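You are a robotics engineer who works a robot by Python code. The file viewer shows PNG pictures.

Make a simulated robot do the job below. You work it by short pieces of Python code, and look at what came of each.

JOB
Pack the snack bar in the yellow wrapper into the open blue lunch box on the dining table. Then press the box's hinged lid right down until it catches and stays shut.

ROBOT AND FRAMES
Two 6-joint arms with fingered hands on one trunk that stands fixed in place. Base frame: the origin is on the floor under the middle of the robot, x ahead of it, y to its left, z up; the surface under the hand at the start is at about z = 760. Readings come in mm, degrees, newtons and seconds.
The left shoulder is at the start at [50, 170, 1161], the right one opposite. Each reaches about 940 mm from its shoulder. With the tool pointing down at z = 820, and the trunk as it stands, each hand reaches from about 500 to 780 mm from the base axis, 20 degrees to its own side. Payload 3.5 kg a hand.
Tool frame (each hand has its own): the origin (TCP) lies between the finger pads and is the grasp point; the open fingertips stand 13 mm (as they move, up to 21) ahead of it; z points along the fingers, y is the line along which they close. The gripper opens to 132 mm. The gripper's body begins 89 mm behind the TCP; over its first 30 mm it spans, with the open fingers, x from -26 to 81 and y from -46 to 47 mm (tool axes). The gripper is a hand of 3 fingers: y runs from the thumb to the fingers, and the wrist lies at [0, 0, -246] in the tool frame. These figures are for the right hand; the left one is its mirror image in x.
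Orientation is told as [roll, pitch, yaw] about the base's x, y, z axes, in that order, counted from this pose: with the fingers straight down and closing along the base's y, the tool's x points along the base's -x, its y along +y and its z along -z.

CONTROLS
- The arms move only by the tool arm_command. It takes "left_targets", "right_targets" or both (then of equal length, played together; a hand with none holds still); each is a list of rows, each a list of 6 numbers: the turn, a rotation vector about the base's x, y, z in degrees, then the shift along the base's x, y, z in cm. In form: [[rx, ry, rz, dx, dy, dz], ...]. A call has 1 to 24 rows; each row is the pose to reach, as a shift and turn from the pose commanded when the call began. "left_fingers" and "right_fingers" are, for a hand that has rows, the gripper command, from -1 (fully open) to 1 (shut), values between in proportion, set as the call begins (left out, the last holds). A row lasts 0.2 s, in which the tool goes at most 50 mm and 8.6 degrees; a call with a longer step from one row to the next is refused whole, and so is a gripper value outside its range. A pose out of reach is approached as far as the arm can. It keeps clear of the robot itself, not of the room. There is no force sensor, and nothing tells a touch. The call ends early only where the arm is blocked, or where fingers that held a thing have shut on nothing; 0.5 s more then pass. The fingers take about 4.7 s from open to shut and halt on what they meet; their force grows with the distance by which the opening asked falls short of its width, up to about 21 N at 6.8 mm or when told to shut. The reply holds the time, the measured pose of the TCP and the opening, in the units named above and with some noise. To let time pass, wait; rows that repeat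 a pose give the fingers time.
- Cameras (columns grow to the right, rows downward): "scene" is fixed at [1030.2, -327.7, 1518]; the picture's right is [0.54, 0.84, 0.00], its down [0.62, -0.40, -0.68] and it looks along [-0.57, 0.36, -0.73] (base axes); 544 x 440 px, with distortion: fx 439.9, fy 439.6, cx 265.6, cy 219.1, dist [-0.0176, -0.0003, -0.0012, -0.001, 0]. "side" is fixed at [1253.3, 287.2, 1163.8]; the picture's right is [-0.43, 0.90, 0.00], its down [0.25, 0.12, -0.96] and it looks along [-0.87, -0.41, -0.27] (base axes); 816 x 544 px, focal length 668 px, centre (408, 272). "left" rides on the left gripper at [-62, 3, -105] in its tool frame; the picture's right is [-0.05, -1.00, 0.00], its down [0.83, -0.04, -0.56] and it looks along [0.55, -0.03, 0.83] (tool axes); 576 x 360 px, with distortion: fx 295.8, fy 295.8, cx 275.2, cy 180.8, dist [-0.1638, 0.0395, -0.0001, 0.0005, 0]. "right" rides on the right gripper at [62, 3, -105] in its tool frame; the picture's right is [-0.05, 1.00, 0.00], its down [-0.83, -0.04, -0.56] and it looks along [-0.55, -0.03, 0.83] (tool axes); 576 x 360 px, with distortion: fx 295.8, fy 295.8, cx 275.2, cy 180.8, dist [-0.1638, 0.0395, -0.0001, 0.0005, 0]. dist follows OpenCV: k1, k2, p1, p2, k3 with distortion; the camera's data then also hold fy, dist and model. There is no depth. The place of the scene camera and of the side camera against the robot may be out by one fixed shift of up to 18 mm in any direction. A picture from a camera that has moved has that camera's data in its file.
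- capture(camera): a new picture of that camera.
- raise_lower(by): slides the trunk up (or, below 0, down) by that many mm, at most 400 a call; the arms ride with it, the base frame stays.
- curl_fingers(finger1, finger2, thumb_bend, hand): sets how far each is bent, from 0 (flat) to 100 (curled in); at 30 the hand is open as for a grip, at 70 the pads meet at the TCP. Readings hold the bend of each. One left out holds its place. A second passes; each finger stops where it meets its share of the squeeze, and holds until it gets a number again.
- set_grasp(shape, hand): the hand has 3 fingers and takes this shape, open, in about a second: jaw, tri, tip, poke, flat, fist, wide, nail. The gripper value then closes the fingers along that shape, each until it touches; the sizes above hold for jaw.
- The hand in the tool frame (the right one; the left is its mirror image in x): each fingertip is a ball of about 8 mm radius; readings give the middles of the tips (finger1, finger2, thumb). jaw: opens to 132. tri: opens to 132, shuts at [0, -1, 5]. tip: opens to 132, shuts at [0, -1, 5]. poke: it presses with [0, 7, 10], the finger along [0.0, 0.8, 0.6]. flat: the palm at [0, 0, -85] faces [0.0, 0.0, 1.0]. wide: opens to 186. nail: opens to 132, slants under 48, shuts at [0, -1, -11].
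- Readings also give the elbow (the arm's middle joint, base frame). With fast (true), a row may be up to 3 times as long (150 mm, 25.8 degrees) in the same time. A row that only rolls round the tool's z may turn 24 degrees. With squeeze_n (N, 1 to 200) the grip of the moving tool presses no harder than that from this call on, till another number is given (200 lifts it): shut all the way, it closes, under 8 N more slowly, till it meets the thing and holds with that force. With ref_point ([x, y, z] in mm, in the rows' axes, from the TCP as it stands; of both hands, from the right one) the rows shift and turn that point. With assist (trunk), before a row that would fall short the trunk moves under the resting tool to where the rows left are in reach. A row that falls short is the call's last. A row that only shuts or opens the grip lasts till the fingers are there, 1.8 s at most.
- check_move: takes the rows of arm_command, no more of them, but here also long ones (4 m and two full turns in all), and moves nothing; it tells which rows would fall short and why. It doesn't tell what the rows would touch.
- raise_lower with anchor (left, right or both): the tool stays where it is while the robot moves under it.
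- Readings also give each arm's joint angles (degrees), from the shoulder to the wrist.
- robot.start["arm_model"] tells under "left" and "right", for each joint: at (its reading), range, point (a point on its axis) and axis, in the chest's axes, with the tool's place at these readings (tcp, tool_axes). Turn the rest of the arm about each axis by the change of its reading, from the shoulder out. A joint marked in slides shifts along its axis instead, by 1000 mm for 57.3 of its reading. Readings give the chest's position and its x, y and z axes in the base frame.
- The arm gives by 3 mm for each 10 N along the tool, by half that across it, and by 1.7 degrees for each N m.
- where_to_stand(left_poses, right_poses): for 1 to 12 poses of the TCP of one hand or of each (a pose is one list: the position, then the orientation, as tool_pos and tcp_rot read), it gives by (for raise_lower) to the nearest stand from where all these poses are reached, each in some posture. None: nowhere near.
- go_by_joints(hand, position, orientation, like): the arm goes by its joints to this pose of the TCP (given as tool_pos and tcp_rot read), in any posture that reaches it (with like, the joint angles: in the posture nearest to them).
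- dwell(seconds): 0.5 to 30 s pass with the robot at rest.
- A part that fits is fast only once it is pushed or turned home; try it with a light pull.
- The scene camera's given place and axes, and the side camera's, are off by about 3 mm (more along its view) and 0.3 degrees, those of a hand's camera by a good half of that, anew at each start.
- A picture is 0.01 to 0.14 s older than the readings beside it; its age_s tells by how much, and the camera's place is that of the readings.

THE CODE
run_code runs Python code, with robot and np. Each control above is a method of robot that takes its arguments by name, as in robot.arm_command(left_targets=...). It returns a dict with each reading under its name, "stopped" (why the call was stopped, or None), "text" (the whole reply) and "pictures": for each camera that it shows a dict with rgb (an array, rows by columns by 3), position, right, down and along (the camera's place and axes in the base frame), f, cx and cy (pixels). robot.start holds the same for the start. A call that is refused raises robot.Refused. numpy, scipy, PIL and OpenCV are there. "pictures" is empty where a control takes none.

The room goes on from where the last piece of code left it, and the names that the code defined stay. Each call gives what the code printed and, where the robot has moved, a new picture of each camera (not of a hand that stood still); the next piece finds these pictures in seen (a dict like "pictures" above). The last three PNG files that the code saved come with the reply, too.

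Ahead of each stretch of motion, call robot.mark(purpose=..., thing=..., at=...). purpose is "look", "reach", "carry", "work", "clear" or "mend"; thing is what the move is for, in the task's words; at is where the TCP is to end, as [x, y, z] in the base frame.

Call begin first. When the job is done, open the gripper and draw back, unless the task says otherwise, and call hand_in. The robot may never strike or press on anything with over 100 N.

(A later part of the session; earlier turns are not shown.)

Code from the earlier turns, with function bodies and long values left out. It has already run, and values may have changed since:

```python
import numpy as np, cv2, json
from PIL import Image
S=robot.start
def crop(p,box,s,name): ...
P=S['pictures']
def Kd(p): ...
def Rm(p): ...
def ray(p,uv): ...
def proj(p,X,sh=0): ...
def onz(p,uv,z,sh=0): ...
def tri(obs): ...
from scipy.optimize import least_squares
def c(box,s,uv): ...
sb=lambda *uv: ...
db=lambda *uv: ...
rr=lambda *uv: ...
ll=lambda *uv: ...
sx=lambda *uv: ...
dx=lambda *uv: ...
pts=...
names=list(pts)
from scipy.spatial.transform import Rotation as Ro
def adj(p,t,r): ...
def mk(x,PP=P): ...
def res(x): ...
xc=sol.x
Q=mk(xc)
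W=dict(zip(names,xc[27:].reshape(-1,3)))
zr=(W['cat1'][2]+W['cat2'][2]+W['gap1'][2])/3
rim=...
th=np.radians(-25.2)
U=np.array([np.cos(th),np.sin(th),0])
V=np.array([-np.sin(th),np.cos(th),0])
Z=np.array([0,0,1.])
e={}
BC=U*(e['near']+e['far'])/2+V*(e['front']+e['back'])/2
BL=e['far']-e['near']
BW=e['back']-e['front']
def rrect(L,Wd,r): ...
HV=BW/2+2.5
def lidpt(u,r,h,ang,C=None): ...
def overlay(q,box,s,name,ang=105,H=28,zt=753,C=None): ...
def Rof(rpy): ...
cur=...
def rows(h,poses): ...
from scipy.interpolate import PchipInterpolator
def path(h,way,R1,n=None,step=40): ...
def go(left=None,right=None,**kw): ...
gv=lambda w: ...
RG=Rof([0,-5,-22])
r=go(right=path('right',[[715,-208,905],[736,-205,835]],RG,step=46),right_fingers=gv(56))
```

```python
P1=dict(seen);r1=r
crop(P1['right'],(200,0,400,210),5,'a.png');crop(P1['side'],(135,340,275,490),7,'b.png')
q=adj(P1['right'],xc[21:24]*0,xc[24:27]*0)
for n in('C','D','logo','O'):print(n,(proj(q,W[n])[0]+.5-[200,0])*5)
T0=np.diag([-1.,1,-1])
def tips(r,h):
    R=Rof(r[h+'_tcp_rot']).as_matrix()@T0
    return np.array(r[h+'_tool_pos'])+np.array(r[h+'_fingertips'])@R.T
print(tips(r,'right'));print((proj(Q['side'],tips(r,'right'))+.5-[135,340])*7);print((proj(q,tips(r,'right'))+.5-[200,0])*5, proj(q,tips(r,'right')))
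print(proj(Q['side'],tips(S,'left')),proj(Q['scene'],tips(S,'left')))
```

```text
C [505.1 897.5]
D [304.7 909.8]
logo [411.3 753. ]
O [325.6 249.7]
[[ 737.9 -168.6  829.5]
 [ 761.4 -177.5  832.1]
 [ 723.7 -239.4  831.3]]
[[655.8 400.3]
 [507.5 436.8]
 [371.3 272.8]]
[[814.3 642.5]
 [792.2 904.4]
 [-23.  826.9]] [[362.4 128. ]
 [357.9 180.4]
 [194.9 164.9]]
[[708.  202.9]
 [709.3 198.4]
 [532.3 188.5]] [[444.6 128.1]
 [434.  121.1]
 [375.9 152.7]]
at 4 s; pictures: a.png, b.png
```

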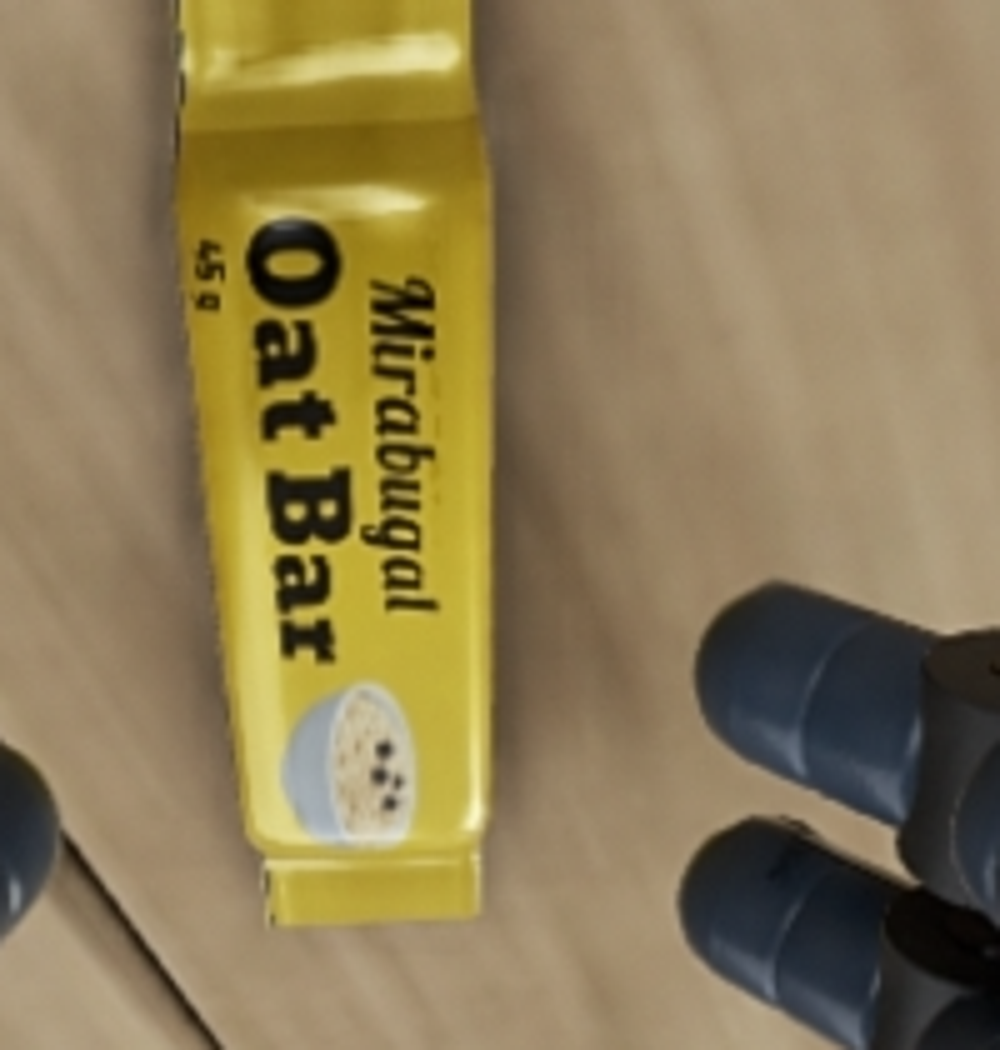

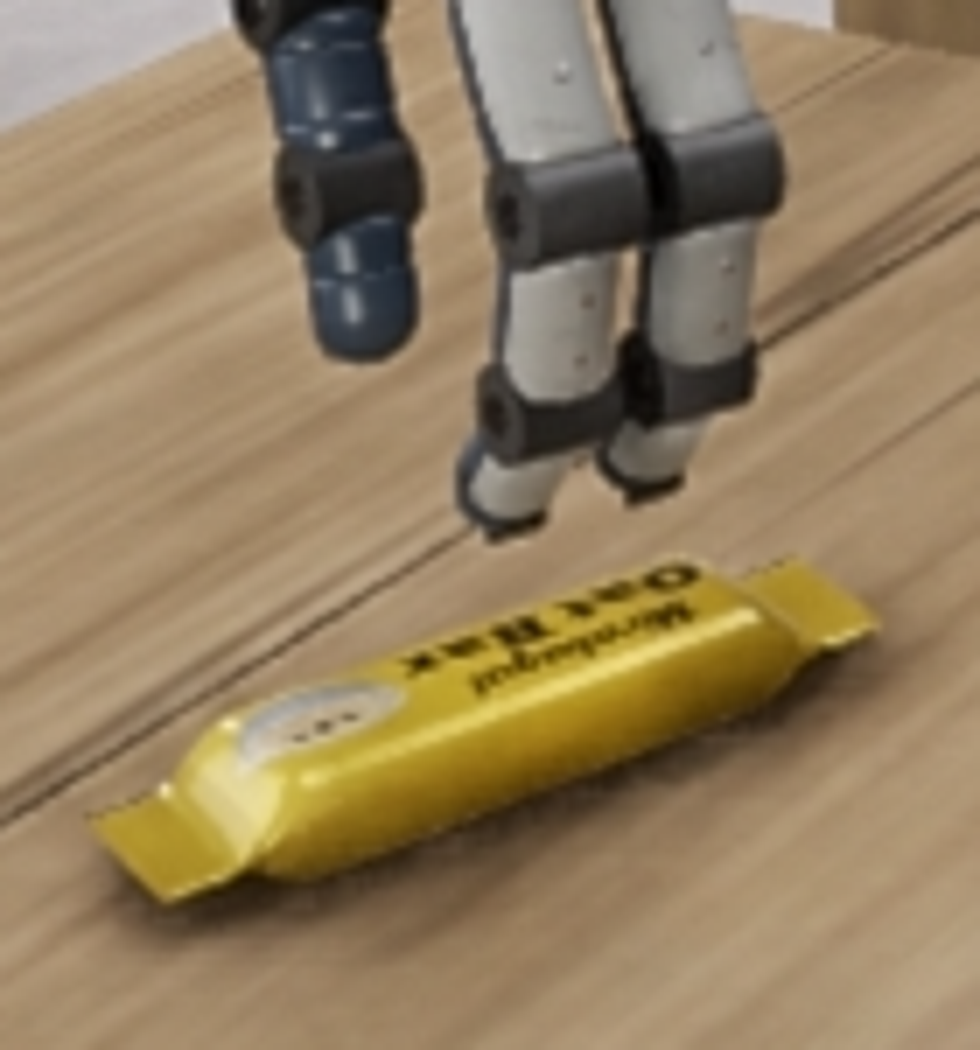

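```python
crop(P['side'],(500,160,740,235),5,'a.png')
h2=lambda *uv:('r2',c((200,0),5,uv))
pts2={k:list(v) for k,v in pts.items()}
pts2['C'].append(h2(482,917));pts2['D'].append(h2(270,927));pts2['logo'].append(h2(386,775));pts2['O'].append(h2(294,263))
tp=tips(r1,'right');tobs=np.array([c((135,340),7,a) for a in[(640,448),(503,485),(363,312)]])
tl=tips(S,'left');tr0=tips(S,'right')
print(proj(Q['side'],tr0),proj(Q['scene'],tr0))
crop(P['side'],(215,80,355,130),8,'b.png');crop(P['scene'],(30,110,470,190),3,'c.png')
Rrel=Rof(r1['right_tcp_rot'])
def res(x):
    Q=mk(x);Q['r2']=adj(P1['right'],Rrel.apply(x[21:24]),Rrel.apply(x[24:27])+x[27:30]);X=x[30:].reshape(-1,3);r=[]
    for n,Y in zip(names,X):
        for k,uv in pts2[n]: r+=list((proj(Q[k],Y)[0]-uv)/(0.5 if k!='r2' else 1))
    r+=list((proj(Q['side'],tp)-tobs).ravel()/1.5)
    pr=np.r_[[12]*3,[3]*3,[.3]*3,[3]*3,[.3]*3,[1.7]*3,[.25]*3,[1.7]*3,[.25]*3,[.2]*3]
    return np.r_[r,x[:30]/pr]
sol=least_squares(res,np.r_[xc[:27],0,0,0,xc[27:]],loss='soft_l1',f_scale=2)
x2=sol.x;Q2=mk(x2);print(x2[:3]);print(np.round(x2[3:27].reshape(4,6),2).tolist(),x2[27:30])
W2=dict(zip(names,x2[30:].reshape(-1,3)))
for n in names:print(n,W2[n])
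print(sol.fun)
print((proj(Q2['side'],tl)+.5-[500,160])*5,(proj(Q2['side'],tr0)+.5-[215,80])*8,(proj(Q2['scene'],np.r_[tr0,tl])+.5-[30,110])*3)
```

```text
[[335.  110. ]
 [325.5 111.3]
 [237.5 107.1]] [[151.1 131.4]
 [157.4 139.9]
 [ 51.6 169.8]]
[1.9 5.9 3. ]
[[0.93, 3.58, 0.99, 0.15, -0.14, -0.1], [-0.8, -3.04, -0.8, -0.07, -0.11, -0.46], [-0.38, -3.09, -0.34, -0.14, -0.14, 0.12], [-1.98, 1.76, 2.71, 0.08, -0.01, 0.1]] [0.1 0.1 0.1]
A [ 672.5 -195.9  771.4]
B [ 683.2 -169.3  769.6]
C [ 798.9 -216.   770.3]
D [ 787.5 -243.7  771.1]
logo [ 763.5 -215.4  782.1]
O [ 702.8 -198.   781.9]
tab1 [686.  142.8 941.4]
tab2 [624.3 170.1 940.6]
gap1 [603.1 134.3 804.2]
cat1 [555.7   1.1 803.7]
cat2 [597.9 -20.  803.3]
tc1 [451.9 389.5 757.4]
tc2 [ 453.  -484.   759.1]
[ 0.8 -0.3 -0.6 -0.1 -0.3 -0.3 -0.2  0.2  0.1  1.3  0.5 -0.3  0.1 -0.1
  0.1  0.1  0.8 -0.5 -0.4 -0.  -0.5 -0.1 -0.1 -0.2 -0.2 -1.  -0.5  0.1
 -1.1 -0.2  1.1 -0.2  0.1  1.5  1.2 -0.3 -0.5  1.2 -0.2 -0.4 -0.5 -0.7
 -0.6 -0.   0.6 -0.3 -0.2 -0.4 -0.   0.1  0.7  0.4  0.8  0.2  0.4 -0.1
 -1.5  0.4 -0.6  0.2  0.7 -1.3 -0.1  0.2  0.2  0.   0.6  0.2 -0.1  0.3
 -0.6  0.9  1.2 -0.3  0.2 -0.7 -1.3  0.3 -0.2  0.4  0.4 -0.2  0.4 -0.3
 -0.  -0.4 -0.6  0.6  0.6  0.5  0.8 -0.6 -0.4 -0.5 -0.2  0.   0.2  0.5
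  0.3  0.3  1.2  0.3  0.5 -0.5 -0.3 -0.3 -1.  -0.3 -0.2 -0.4 -1.5 -0.2
 -1.8 -0.2 -0.6 -0.6  0.5 -1.2  1.   1.6  0.3 -0.   0.4  0.7  0.4  0.5]
[[1060.4  234.9]
 [1066.1  211.5]
 [ 170.1  163. ]] [[956.2 265.8]
 [879.5 277.1]
 [170.7 244. ]] [[ 365.    71.5]
 [ 384.3   97.4]
 [  65.   189. ]
 [1249.6   59. ]
 [1217.5   37.8]
 [1043.1  134. ]]
at 4 s; pictures: a.png, b.png, c.png
```

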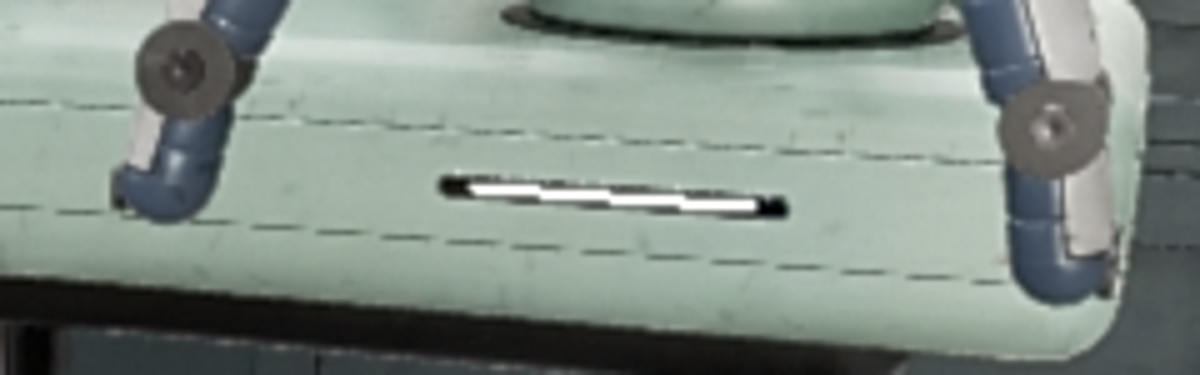

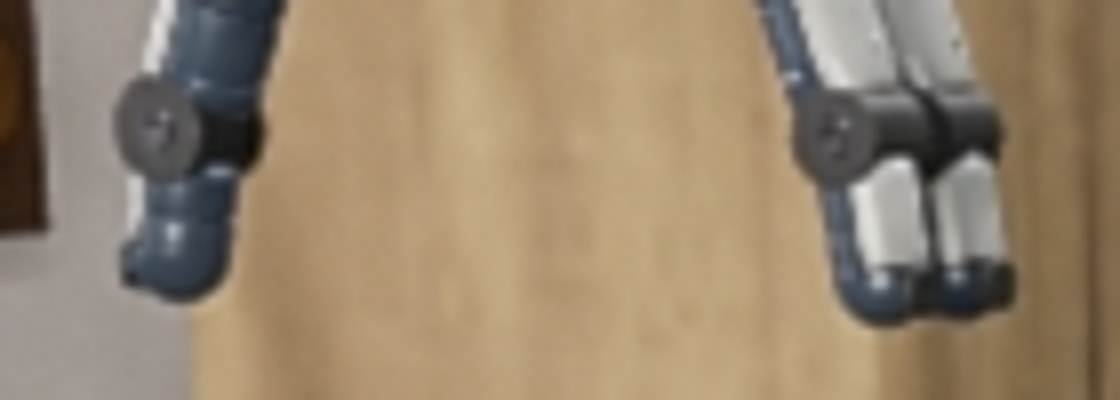

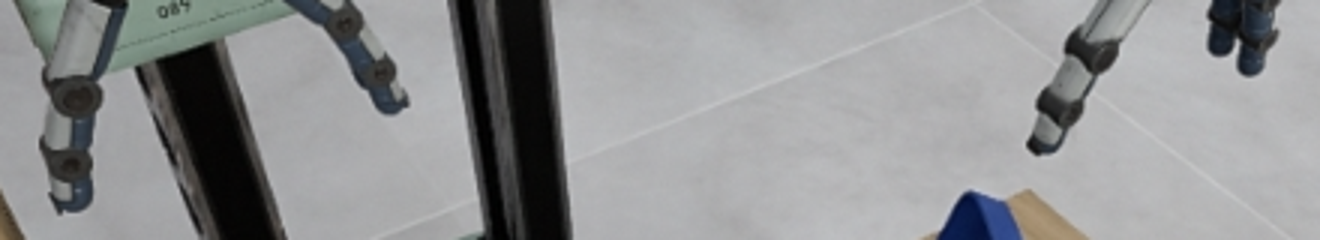

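```python
G=np.array([735.2,-205.8,777])
robot.mark(purpose='reach',thing='snack bar in the yellow wrapper',at=G.tolist())
r=go(right=path('right',[G],RG,n=5))
if r['stopped'] is None and abs(r['right_tool_pos'][2]-G[2])<3:
    r=go(right=[cur['right']],right_fingers=1,squeeze_n=10)
```

```text
right cmd [ 735.2 -205.8  777. ] at [733.7, -206.0, 777.4] [0.1, -4.8, -21.8] w 55.4 [[12.8, 34.5, 5.3], [-12.5, 35.0, 4.8], [-0.4, -36.5, 4.5]]
stopped None t 5.0 chest [0.4, -0.1, 1160.5]
right cmd [ 735.2 -205.8  777. ] at [734.0, -205.9, 777.2] [0.1, -4.8, -21.8] w 29.2 [[11.2, 24.2, 5.1], [-11.7, 24.4, 5.5], [-0.5, -22.4, 4.6]]
stopped None t 6.6 chest [0.4, -0.1, 1160.5]
at 7 s; pictures: scene, right, side
```

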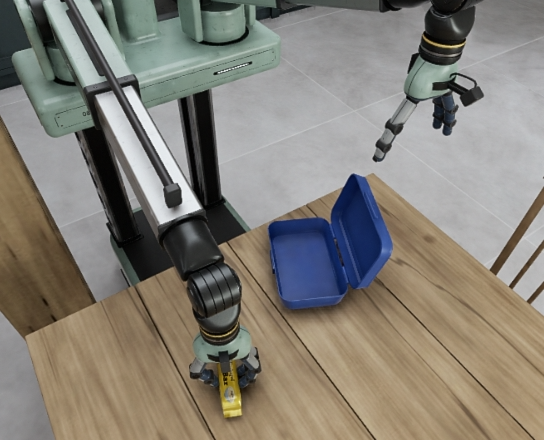

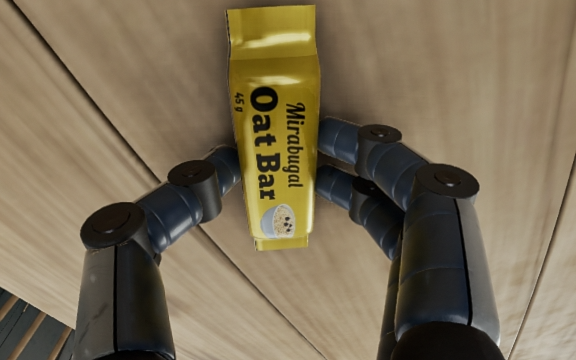

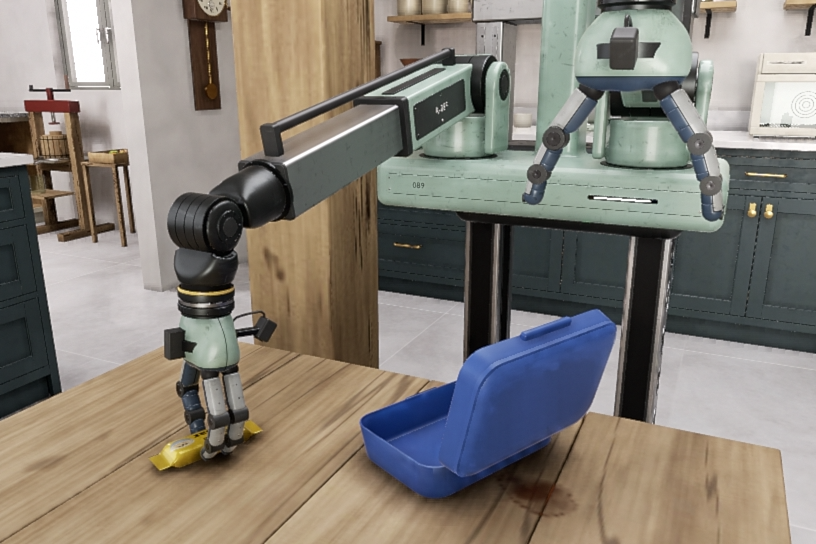

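```python
P2=dict(seen);r2=r
def intool(p,r,h,uv,x):
    R=Rof(r[h+'_tcp_rot']).as_matrix()@T0;o,v=ray(p,uv);o=R.T@(o-np.array(r[h+'_tool_pos']));v=R.T@v
    return o+v*(x-o[0])/v[0]
for uv,x in[((191,172),10),((167,177),10),((112,225),11),((80,235),11),((380,133),22),((402,135),22),((445,178),23),((480,183),23)]:print(uv,intool(P2['right'],r2,'right',uv,x))
for uv,x in[((161,175),10),((137,180),10),((88,232),11),((56,242),11),((404,134),22),((427,136),22),((470,185),23),((504,190),23)]:print(uv,intool(P1['right'],r1,'right',uv,x))
Q=Q2;zr=803.7
for n,l in rim.items():
    a=[onz(Q[k],uv,zr)@(V if n in('front','back') else U) for k,uv in l];e[n]=np.mean(a);print(n,np.array(a))
BC=U*(e['near']+e['far'])/2+V*(e['front']+e['back'])/2;BL=e['far']-e['near'];BW=e['back']-e['front'];HV=BW/2+2.5;print(BC,BL,BW)
```

```text
(191, 172) [ 10.  -28.  -18.5]
(167, 177) [ 10.  -35.9 -21.1]
(112, 225) [ 11.  -44.2 -46.4]
(80, 235) [ 11.  -52.3 -50.4]
(380, 133) [ 22.   35.3 -19.4]
(402, 135) [ 22.   41.9 -21.3]
(445, 178) [ 23.   43.  -47.6]
(480, 183) [ 23.   50.9 -50.4]
(161, 175) [ 10.  -41.2 -19.4]
(137, 180) [ 10.  -49.3 -21.9]
(88, 232) [ 11.  -53.1 -49.2]
(56, 242) [ 11.  -61.2 -53.2]
(404, 134) [ 22.   40.6 -20.7]
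(427, 136) [ 22.   47.6 -22.6]
(470, 185) [ 23.   45.6 -51.2]
(504, 190) [ 23.   53.2 -53.9]
front [240.  238.8 238.4 237.7 241.4 238.  241.1 241.9]
near [420.9 422.2 420.9 422.2 421.9 419.9]
far [629.1 628.7 630.3 630.4 628.8 629.2 630.9]
back [375.4 375.7 373.6 375.5]
[606.3  54.3   0. ] 208.3078056678354 135.368929507271
at 7 s; pictures: none, as the robot has not moved
```

```python
RP=Rof([0,-5,-25.2])
D=BC-V*1.5+Z*780.5
xy=lambda p,z:np.array([p[0],p[1],z])
dirv=(D-G);dirv[2]=0;dirv/=np.linalg.norm(dirv)
ps=path('right',[xy(G,800),xy(G+dirv*40,846),xy(D-dirv*35,852),xy(D,822),xy(D,800),D],RP,n=18)
print(np.array([p for p,_ in ps]))
ck=robot.check_move(right_targets=rows('right',ps));print(ck['text'])
if ck['text'].startswith('every'):
    robot.mark(purpose='carry',thing='snack bar in the yellow wrapper',at=D.tolist())
    r=go(right=ps)
```

```text
[[ 735.2 -205.8  787.8]
 [ 735.1 -205.7  802.5]
 [ 732.2 -199.8  819.2]
 [ 726.2 -187.7  835.3]
 [ 717.1 -169.5  846. ]
 [ 705.7 -146.9  847.8]
 [ 693.7 -123.   849.1]
 [ 681.3  -98.1  850.1]
 [ 668.7  -72.9  850.8]
 [ 656.   -47.6  851.4]
 [ 643.6  -22.7  851.7]
 [ 631.6    1.3  851.9]
 [ 620.2   23.9  851.8]
 [ 611.1   42.3  841.1]
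 [ 605.8   52.8  824.1]
 [ 605.7   53.   806. ]
 [ 605.7   53.   791.3]
 [ 605.7   53.   780.5]]
every row is in reach
right fingertips at the last pose, as now bent (base frame): [[605.0, 79.0, 775.0], [627.0, 69.0, 777.0], [596.0, 33.0, 777.0]]
right cmd [605.7  53.  780.5] at [605.4, 53.3, 780.8] [0.2, -4.9, -25.3] w 29.4 [[11.2, 24.2, 5.1], [-11.7, 24.4, 5.5], [-0.5, -22.4, 4.6]]
stopped None t 10.7 chest [0.3, 0.3, 1160.5]
at 11 s; pictures: scene, right, side
```

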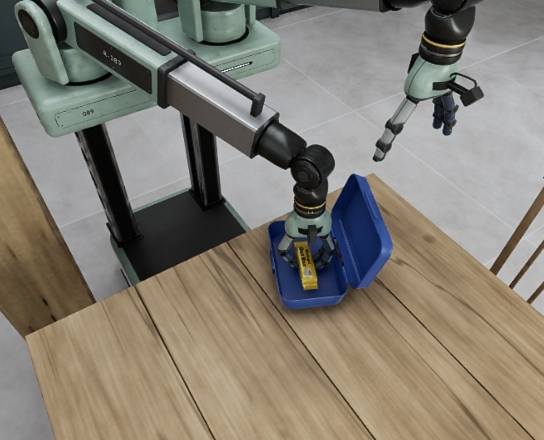

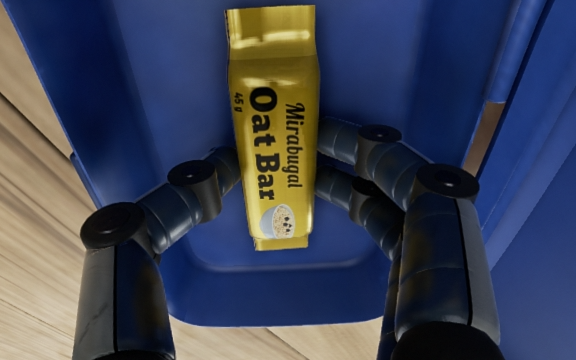

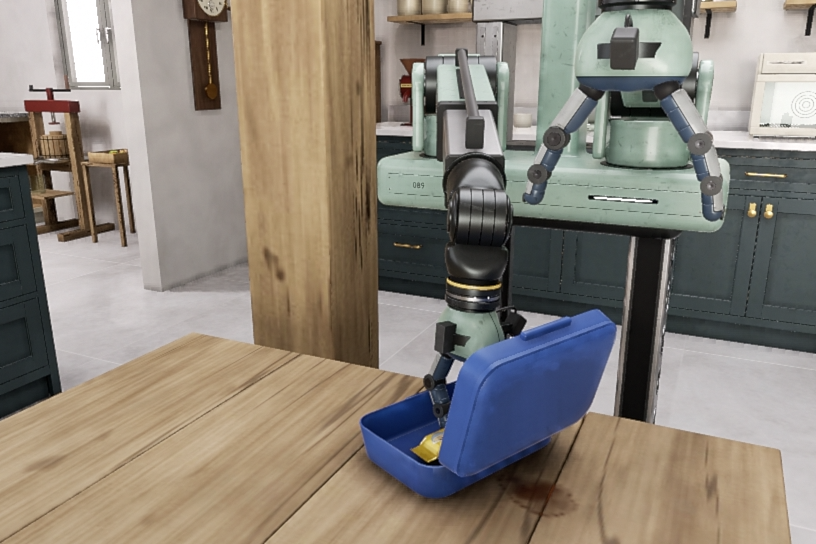

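```python
RR=np.array([520,-185,880.])
ps=path('right',[xy(D,810),xy(D-V*6,845),xy(D+(RR-D)*0.3,874),RR],Rof([0,-5,15]),n=13)
print(np.array([p for p,_ in ps]))
# keep the hand square to the box until the fingers are above the rim
R0=cur['right'][1];rv=(Rof([0,-5,15])*R0.inv()).as_rotvec();fr=np.clip((np.arange(1,14)-3)/10,0,1)
ps=[(p,Ro.from_rotvec(rv*a)*R0) for (p,_),a in zip(ps,fr)]
ck=robot.check_move(right_targets=rows('right',ps));print(ck['text'])
if ck['text'].startswith('every'):
    robot.mark(purpose='clear',thing='snack bar in the yellow wrapper',at=RR.tolist())
    r=go(right=[cur['right']],right_fingers=gv(46))
    if r['right_width']>40: r=go(right=ps)
```

```text
[[ 605.7   53.   793.6]
 [ 605.7   53.   812.4]
 [ 604.3   50.2  835.8]
 [ 598.7   35.7  856.9]
 [ 589.7    9.7  868.3]
 [ 579.6  -19.4  874.1]
 [ 568.9  -49.5  876.2]
 [ 558.3  -79.1  877.7]
 [ 548.2 -107.2  878.8]
 [ 539.  -132.8  879.5]
 [ 530.9 -155.   879.8]
 [ 524.5 -172.7  880. ]
 [ 520.  -185.   880. ]]
every row is in reach
right fingertips at the last pose, as now bent (base frame): [[502.0, -165.0, 875.0], [525.0, -159.0, 877.0], [526.0, -206.0, 877.0]]
right cmd [605.7  53.  780.5] at [605.4, 53.2, 781.1] [0.2, -4.9, -25.3] w 45.7 [[12.6, 31.4, 4.7], [-12.7, 31.6, 4.7], [-0.3, -31.4, 4.0]]
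stopped None t 11.7 chest [0.2, 0.3, 1160.5]
right cmd [ 520. -185.  880.] at [518.4, -185.3, 884.3] [0.3, -5.1, 15.2] w 45.7 [[12.6, 31.4, 4.7], [-12.7, 31.6, 4.7], [-0.3, -31.4, 4.0]]
stopped None t 14.8 chest [0.1, -0.1, 1160.5]
at 15 s; pictures: scene, right, side
```

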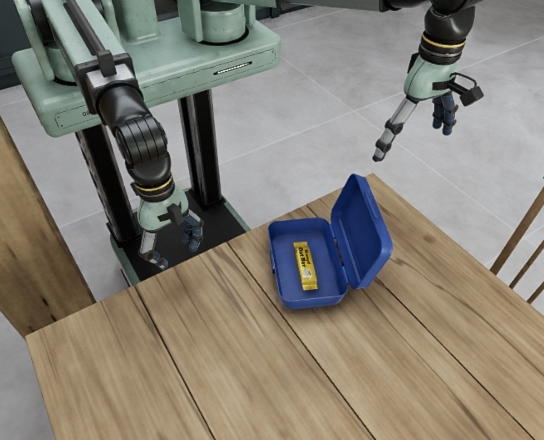

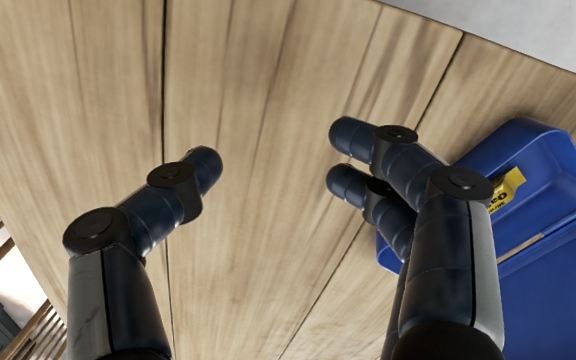

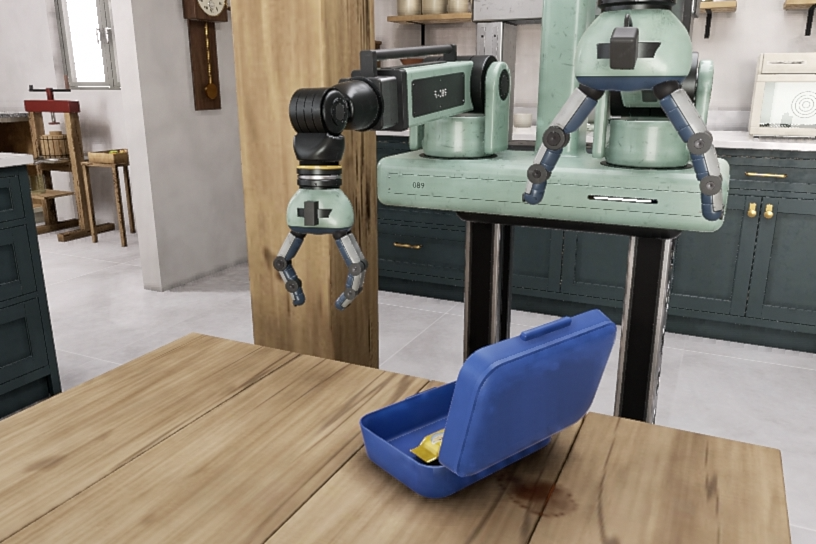

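```python
RL=Rof([0,0,62])
tcp_of=lambda tip:tip+V*12+Z*5
L0=tcp_of(BC+V*(HV+90)+Z*(zr+102))
ps=path('left',[xy(L0+V*6,985),L0],RL,n=16)
R0=cur['left'][1];rv=(RL*R0.inv()).as_rotvec();t=np.clip(np.arange(1,17)/12,0,1);t=0.5*t+0.5*(3*t*t-2*t**3)
ps=[(p,Ro.from_rotvec(rv*a)*R0) for (p,_),a in zip(ps,t)]
for p,R in ps:
    th_=p+R.as_matrix()@T0@np.array([0,-75,13]);print(p,round((th_-BC)@V-HV),round(th_[2]-zr))
ck=robot.check_move(left_targets=rows('left',ps));print(ck['text'])
if ck['text'].startswith('every'):
    robot.mark(purpose='reach',thing="lunch box's hinged lid",at=L0.tolist())
    r=go(left=ps,left_fingers=1,squeeze_n=200)
```

```text
[ 661.2  213.7 1068.4] 31 252
[ 664.   214.1 1061.6] 36 245
[ 667.3  214.5 1053.2] 41 236
[ 671.   214.9 1043.3] 48 226
[ 674.6  215.2 1032.1] 56 215
[ 677.8  215.4 1019.9] 64 203
[ 680.4  215.5 1007. ] 73 190
[681.9 215.6 993.6] 81 177
[682.2 215.5 980.1] 88 163
[682.2 215.2 967. ] 94 150
[682.  214.4 954.4] 99 138
[681.7 213.5 942.7] 102 126
[681.3 212.5 932.2] 101 116
[680.7 211.6 923.2] 100 106
[680.1 210.7 915.9] 99 99
[679.6 210.1 910.7] 98 94
every row is in reach
left fingertips at the last pose, as now bent (base frame): [[619.0, 256.0, 905.0], [608.0, 235.0, 905.0], [745.0, 176.0, 906.0]]
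left cmd [679.6 210.1 910.7] at [678.3, 211.1, 909.4] [0.0, 0.1, 61.9] w 4.6 [[-11.9, 9.4, 6.1], [12.6, 8.5, 5.5], [0.6, -14.4, 4.8]]
stopped None t 19.5 chest [0.1, -0.1, 1160.5]
at 20 s; pictures: scene, left, side
```

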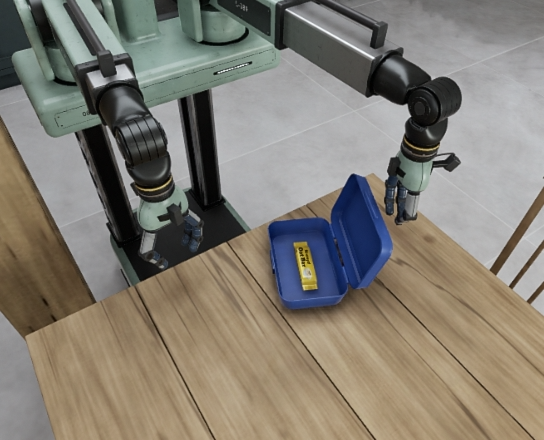

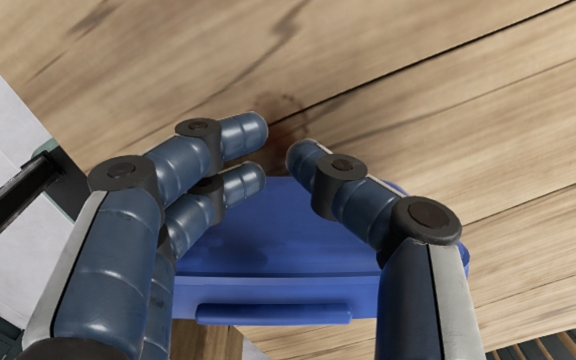

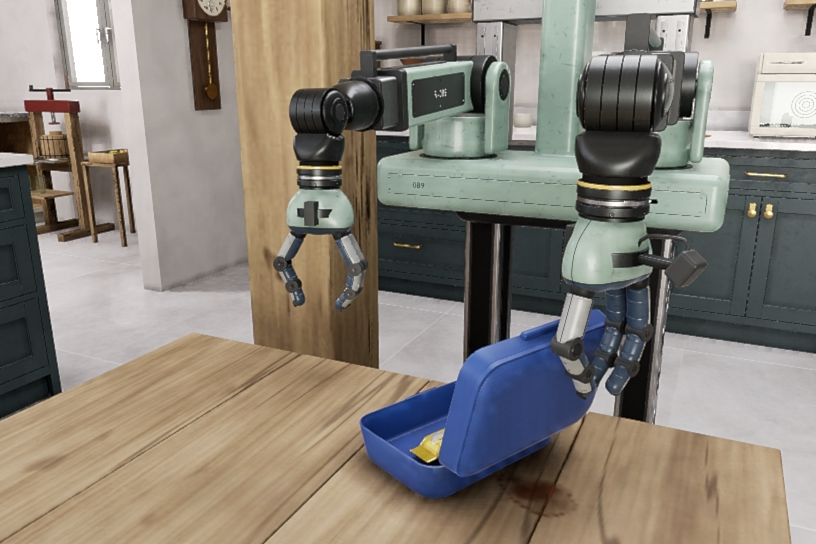

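```python
arc=lambda a,r_=113,h=35:tcp_of(lidpt(0,r_,h,a))
pp=[L0-V*8,L0-V*17]+[arc(a) for a in(104.5,100,95,89.5,84)]
pp[2][2]=max(pp[2][2],L0[2])
ps=[(p,RL) for p in pp];print(np.array(pp))
robot.mark(purpose='work',thing="lunch box's hinged lid",at=pp[-1].tolist())
r=go(left=ps)
```

```text
[[676.2 202.9 910.7]
 [672.4 194.8 910.7]
 [667.8 185.  910.7]
 [664.4 177.7 913.9]
 [660.4 169.2 918.2]
 [655.8 159.5 922. ]
 [651.1 149.5 924.7]]
left cmd [651.1 149.5 924.7] at [648.8, 150.2, 923.6] [0.0, 0.0, 61.9] w 0.0 [[-11.8, 2.6, 5.1], [11.1, 3.3, 5.4], [-0.2, -5.6, 2.7]]
stopped None t 21.6 chest [0.1, -0.1, 1160.5]
at 22 s; pictures: scene, left, side
```

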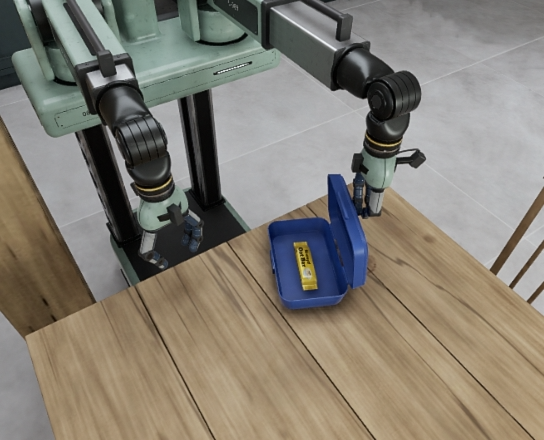

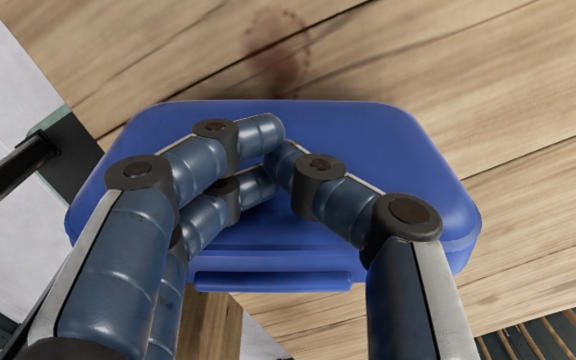

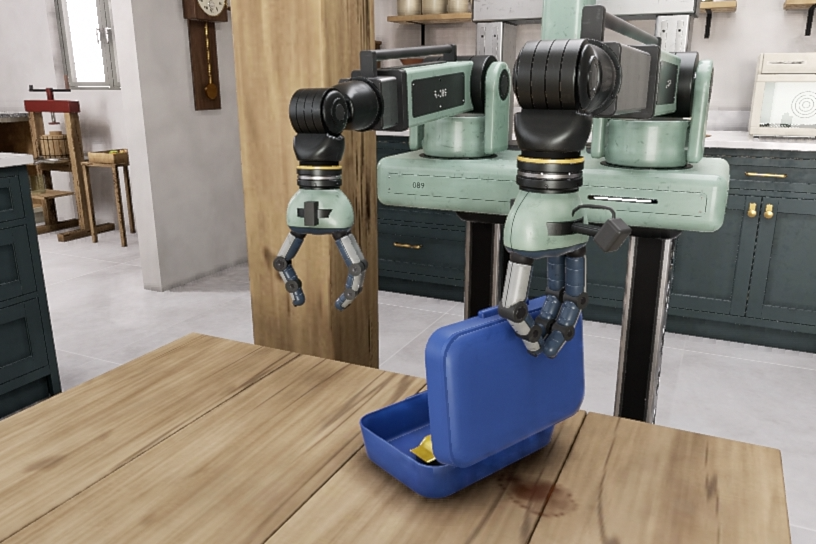

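```python
angs=[80,74,67,59.5,52,44.5,37,29.5,22.5,16,11,7]
pp=[arc(a,113+6*(84-a)/77) for a in angs]
ps=[(p,RL) for p in pp];print(np.array(pp))
ck=robot.check_move(left_targets=rows('left',ps));print(ck['text'])
if ck['text'].startswith('every'):
    robot.mark(purpose='work',thing="lunch box's hinged lid",at=pp[-1].tolist())
    r=go(left=ps)
    def fresh(k):
        p=robot.capture(camera=k)['pictures'][k];q=dict(Q[k]);q['rgb']=p['rgb'];return q
    F1={k:fresh(k) for k in('scene','side')}
    overlay(F1['side'],(340,330,580,520),5,'a.png',ang=7,H=27,zt=761);crop(F1['side'],(340,330,580,520),5,'b.png');crop(F1['scene'],(250,190,370,320),7,'c.png')
```

```text
[[647.6 142.1 926.4]
 [642.3 130.8 927.7]
 [636.  117.4 927.6]
 [629.3 103.2 925.5]
 [622.8  89.3 921.3]
 [616.5  76.  915. ]
 [610.6  63.5 906.9]
 [605.2  52.  896.9]
 [600.7  42.4 886.1]
 [597.   34.5 875. ]
 [594.6  29.3 865.7]
 [592.9  25.7 857.9]]
every row is in reach
left fingertips at the last pose, as now bent (base frame): [[595.0, 38.0, 852.0], [584.0, 17.0, 852.0], [598.0, 24.0, 854.0]]
left cmd [592.9  25.7 857.9] at [590.9, 26.7, 858.4] [0.0, 0.0, 61.9] w 0.0 [[-11.8, 2.6, 5.1], [11.1, 3.3, 5.4], [-0.2, -5.6, 2.7]]
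stopped None t 24.5 chest [0.1, -0.3, 1160.5]
at 24 s; pictures: scene, left, side, a.png, b.png, c.png
```

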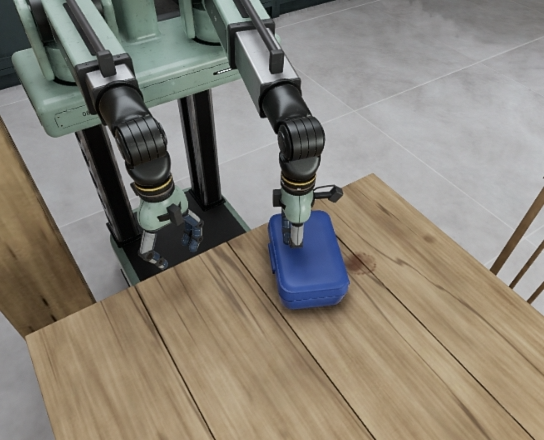

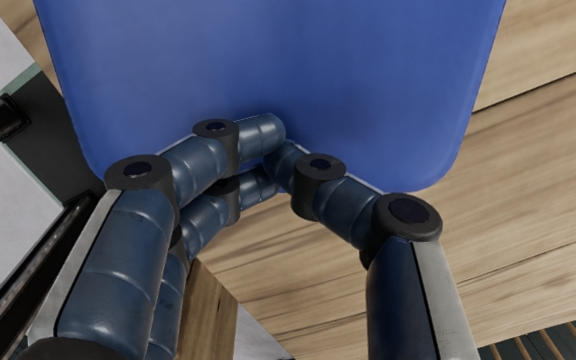

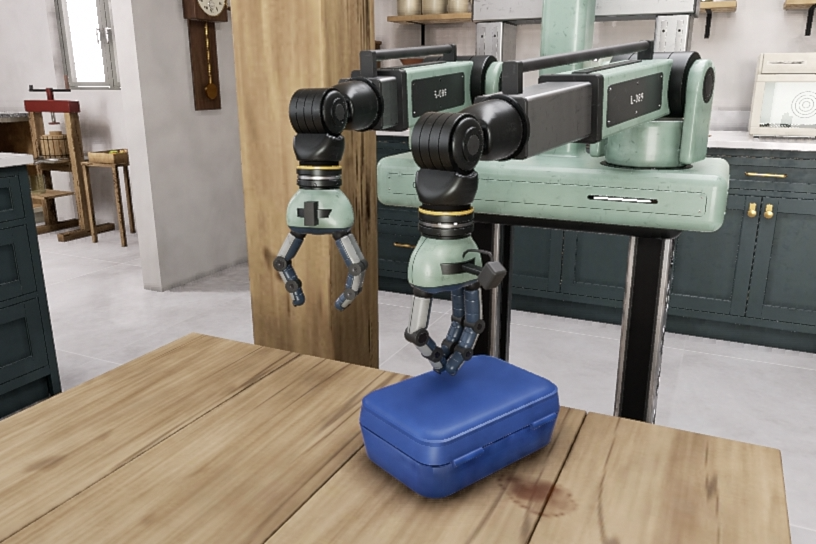

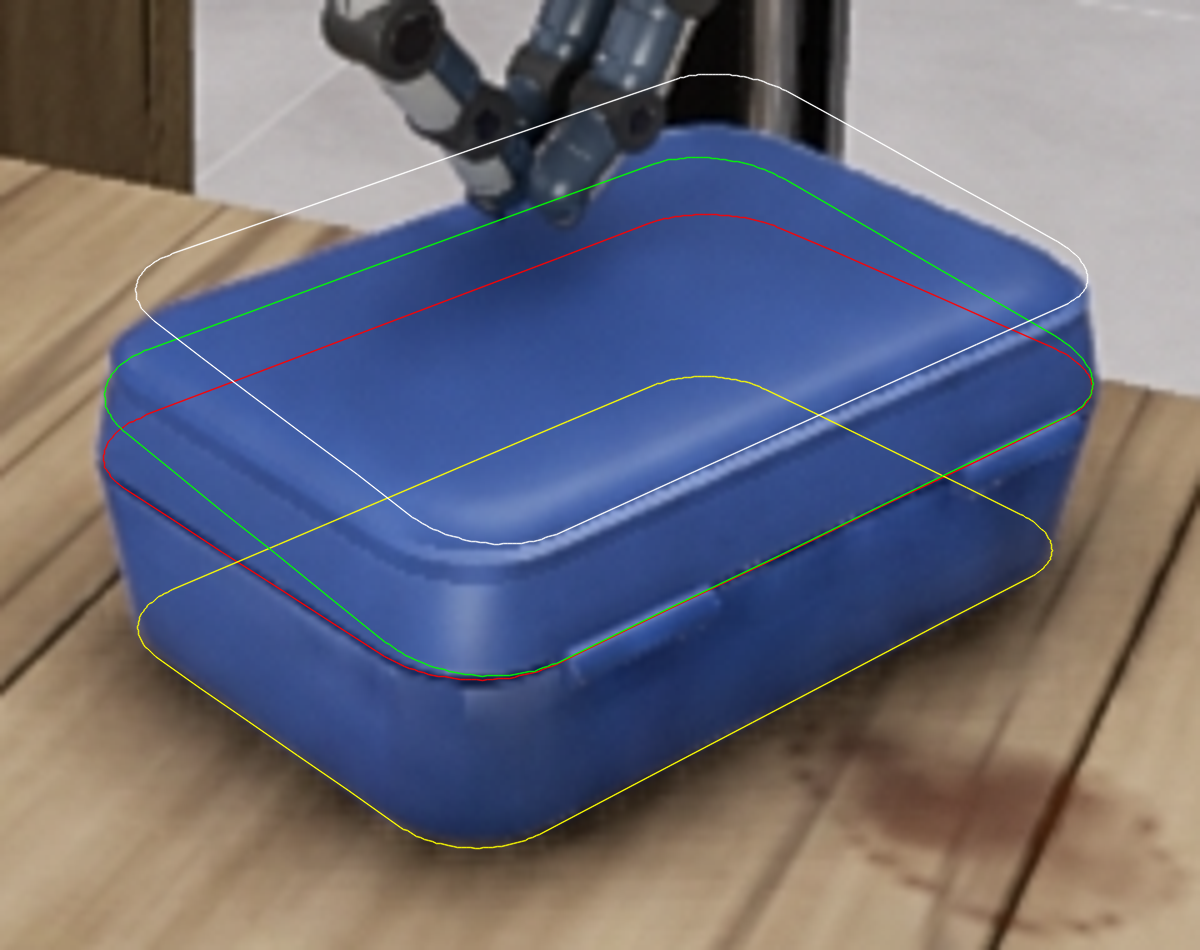

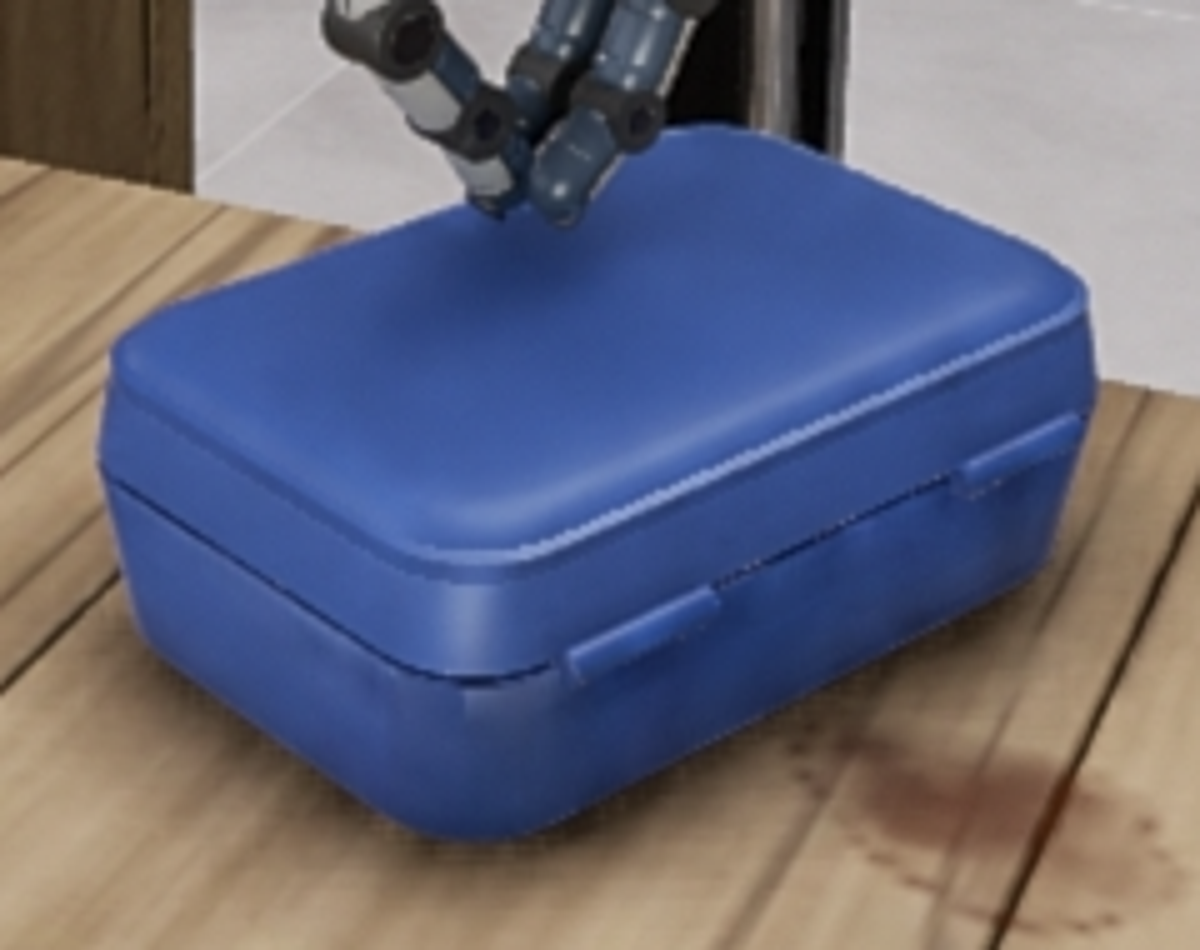

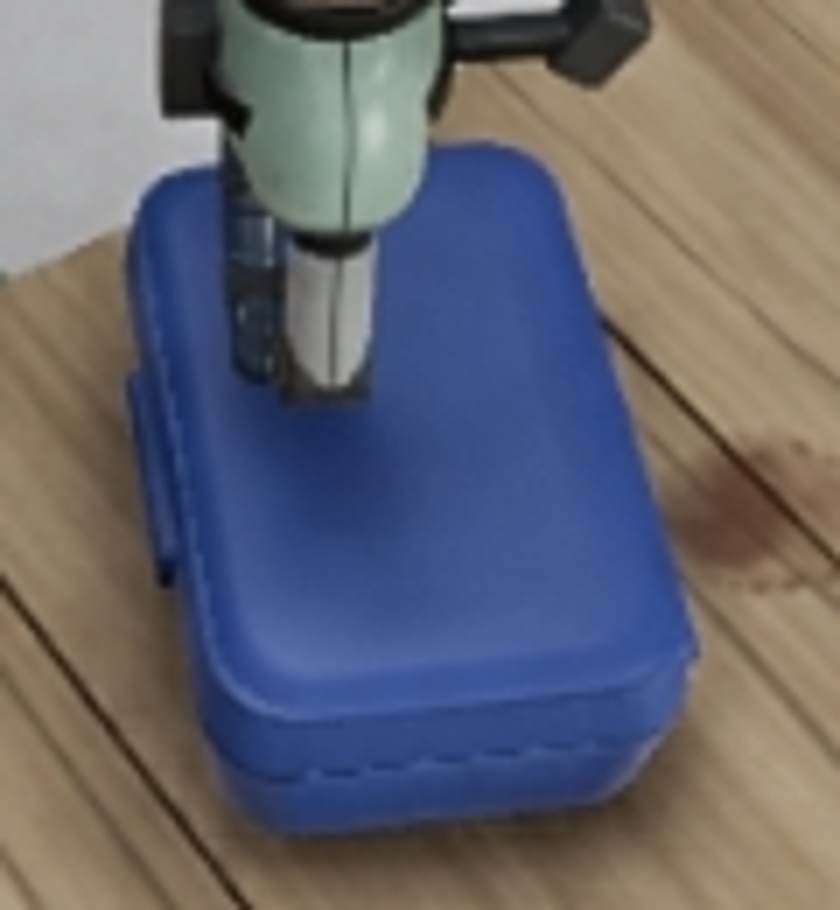

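```python
def avg(k,n=4): return np.mean([robot.capture(camera=k)['pictures'][k]['rgb'].astype(float) for _ in range(n)],0)
A0=F1['side']['rgb'].astype(float)
PP=BC-V*42+U*1
pp=[xy(PP+V*4,853),xy(PP,848),xy(PP,844),xy(PP,841),xy(PP,838),xy(PP,836)]
robot.mark(purpose='work',thing="lunch box's hinged lid",at=pp[-1].tolist())
r=go(left=[(p,RL) for p in pp]);print(r['left_bend'],r['left_joint angles'])
A1=r['pictures']['side']['rgb'].astype(float) if 'side' in r['pictures'] else avg('side',1)
def cmp(ims,box,s,name):
    Image.fromarray(np.concatenate([np.array(Image.fromarray(a.clip(0,255).astype(np.uint8)).crop(box).resize(((box[2]-box[0])*s,(box[3]-box[1])*s),Image.BICUBIC)) for a in ims],1)).save(name)
cmp([A0,A1],(350,380,450,505),7,'a.png');cmp([A1],(340,330,580,520),5,'b.png')
```

```text
left cmd [589.4  15.9 836. ] at [588.1, 17.9, 845.7] [-0.5, -0.1, 61.8] w 0.0 [[-12.3, 0.3, 2.3], [12.6, -0.1, 3.4], [0.1, -1.6, 1.7]]
stopped None t 25.9 chest [-2.0, -0.4, 1160.2]
[74.0, 74.0, 74.0] [-15.7, 82.9, 0.0, 8.2, 0.1, -82.6, 167.6]
at 26 s; pictures: scene, left, side, a.png, b.png
```

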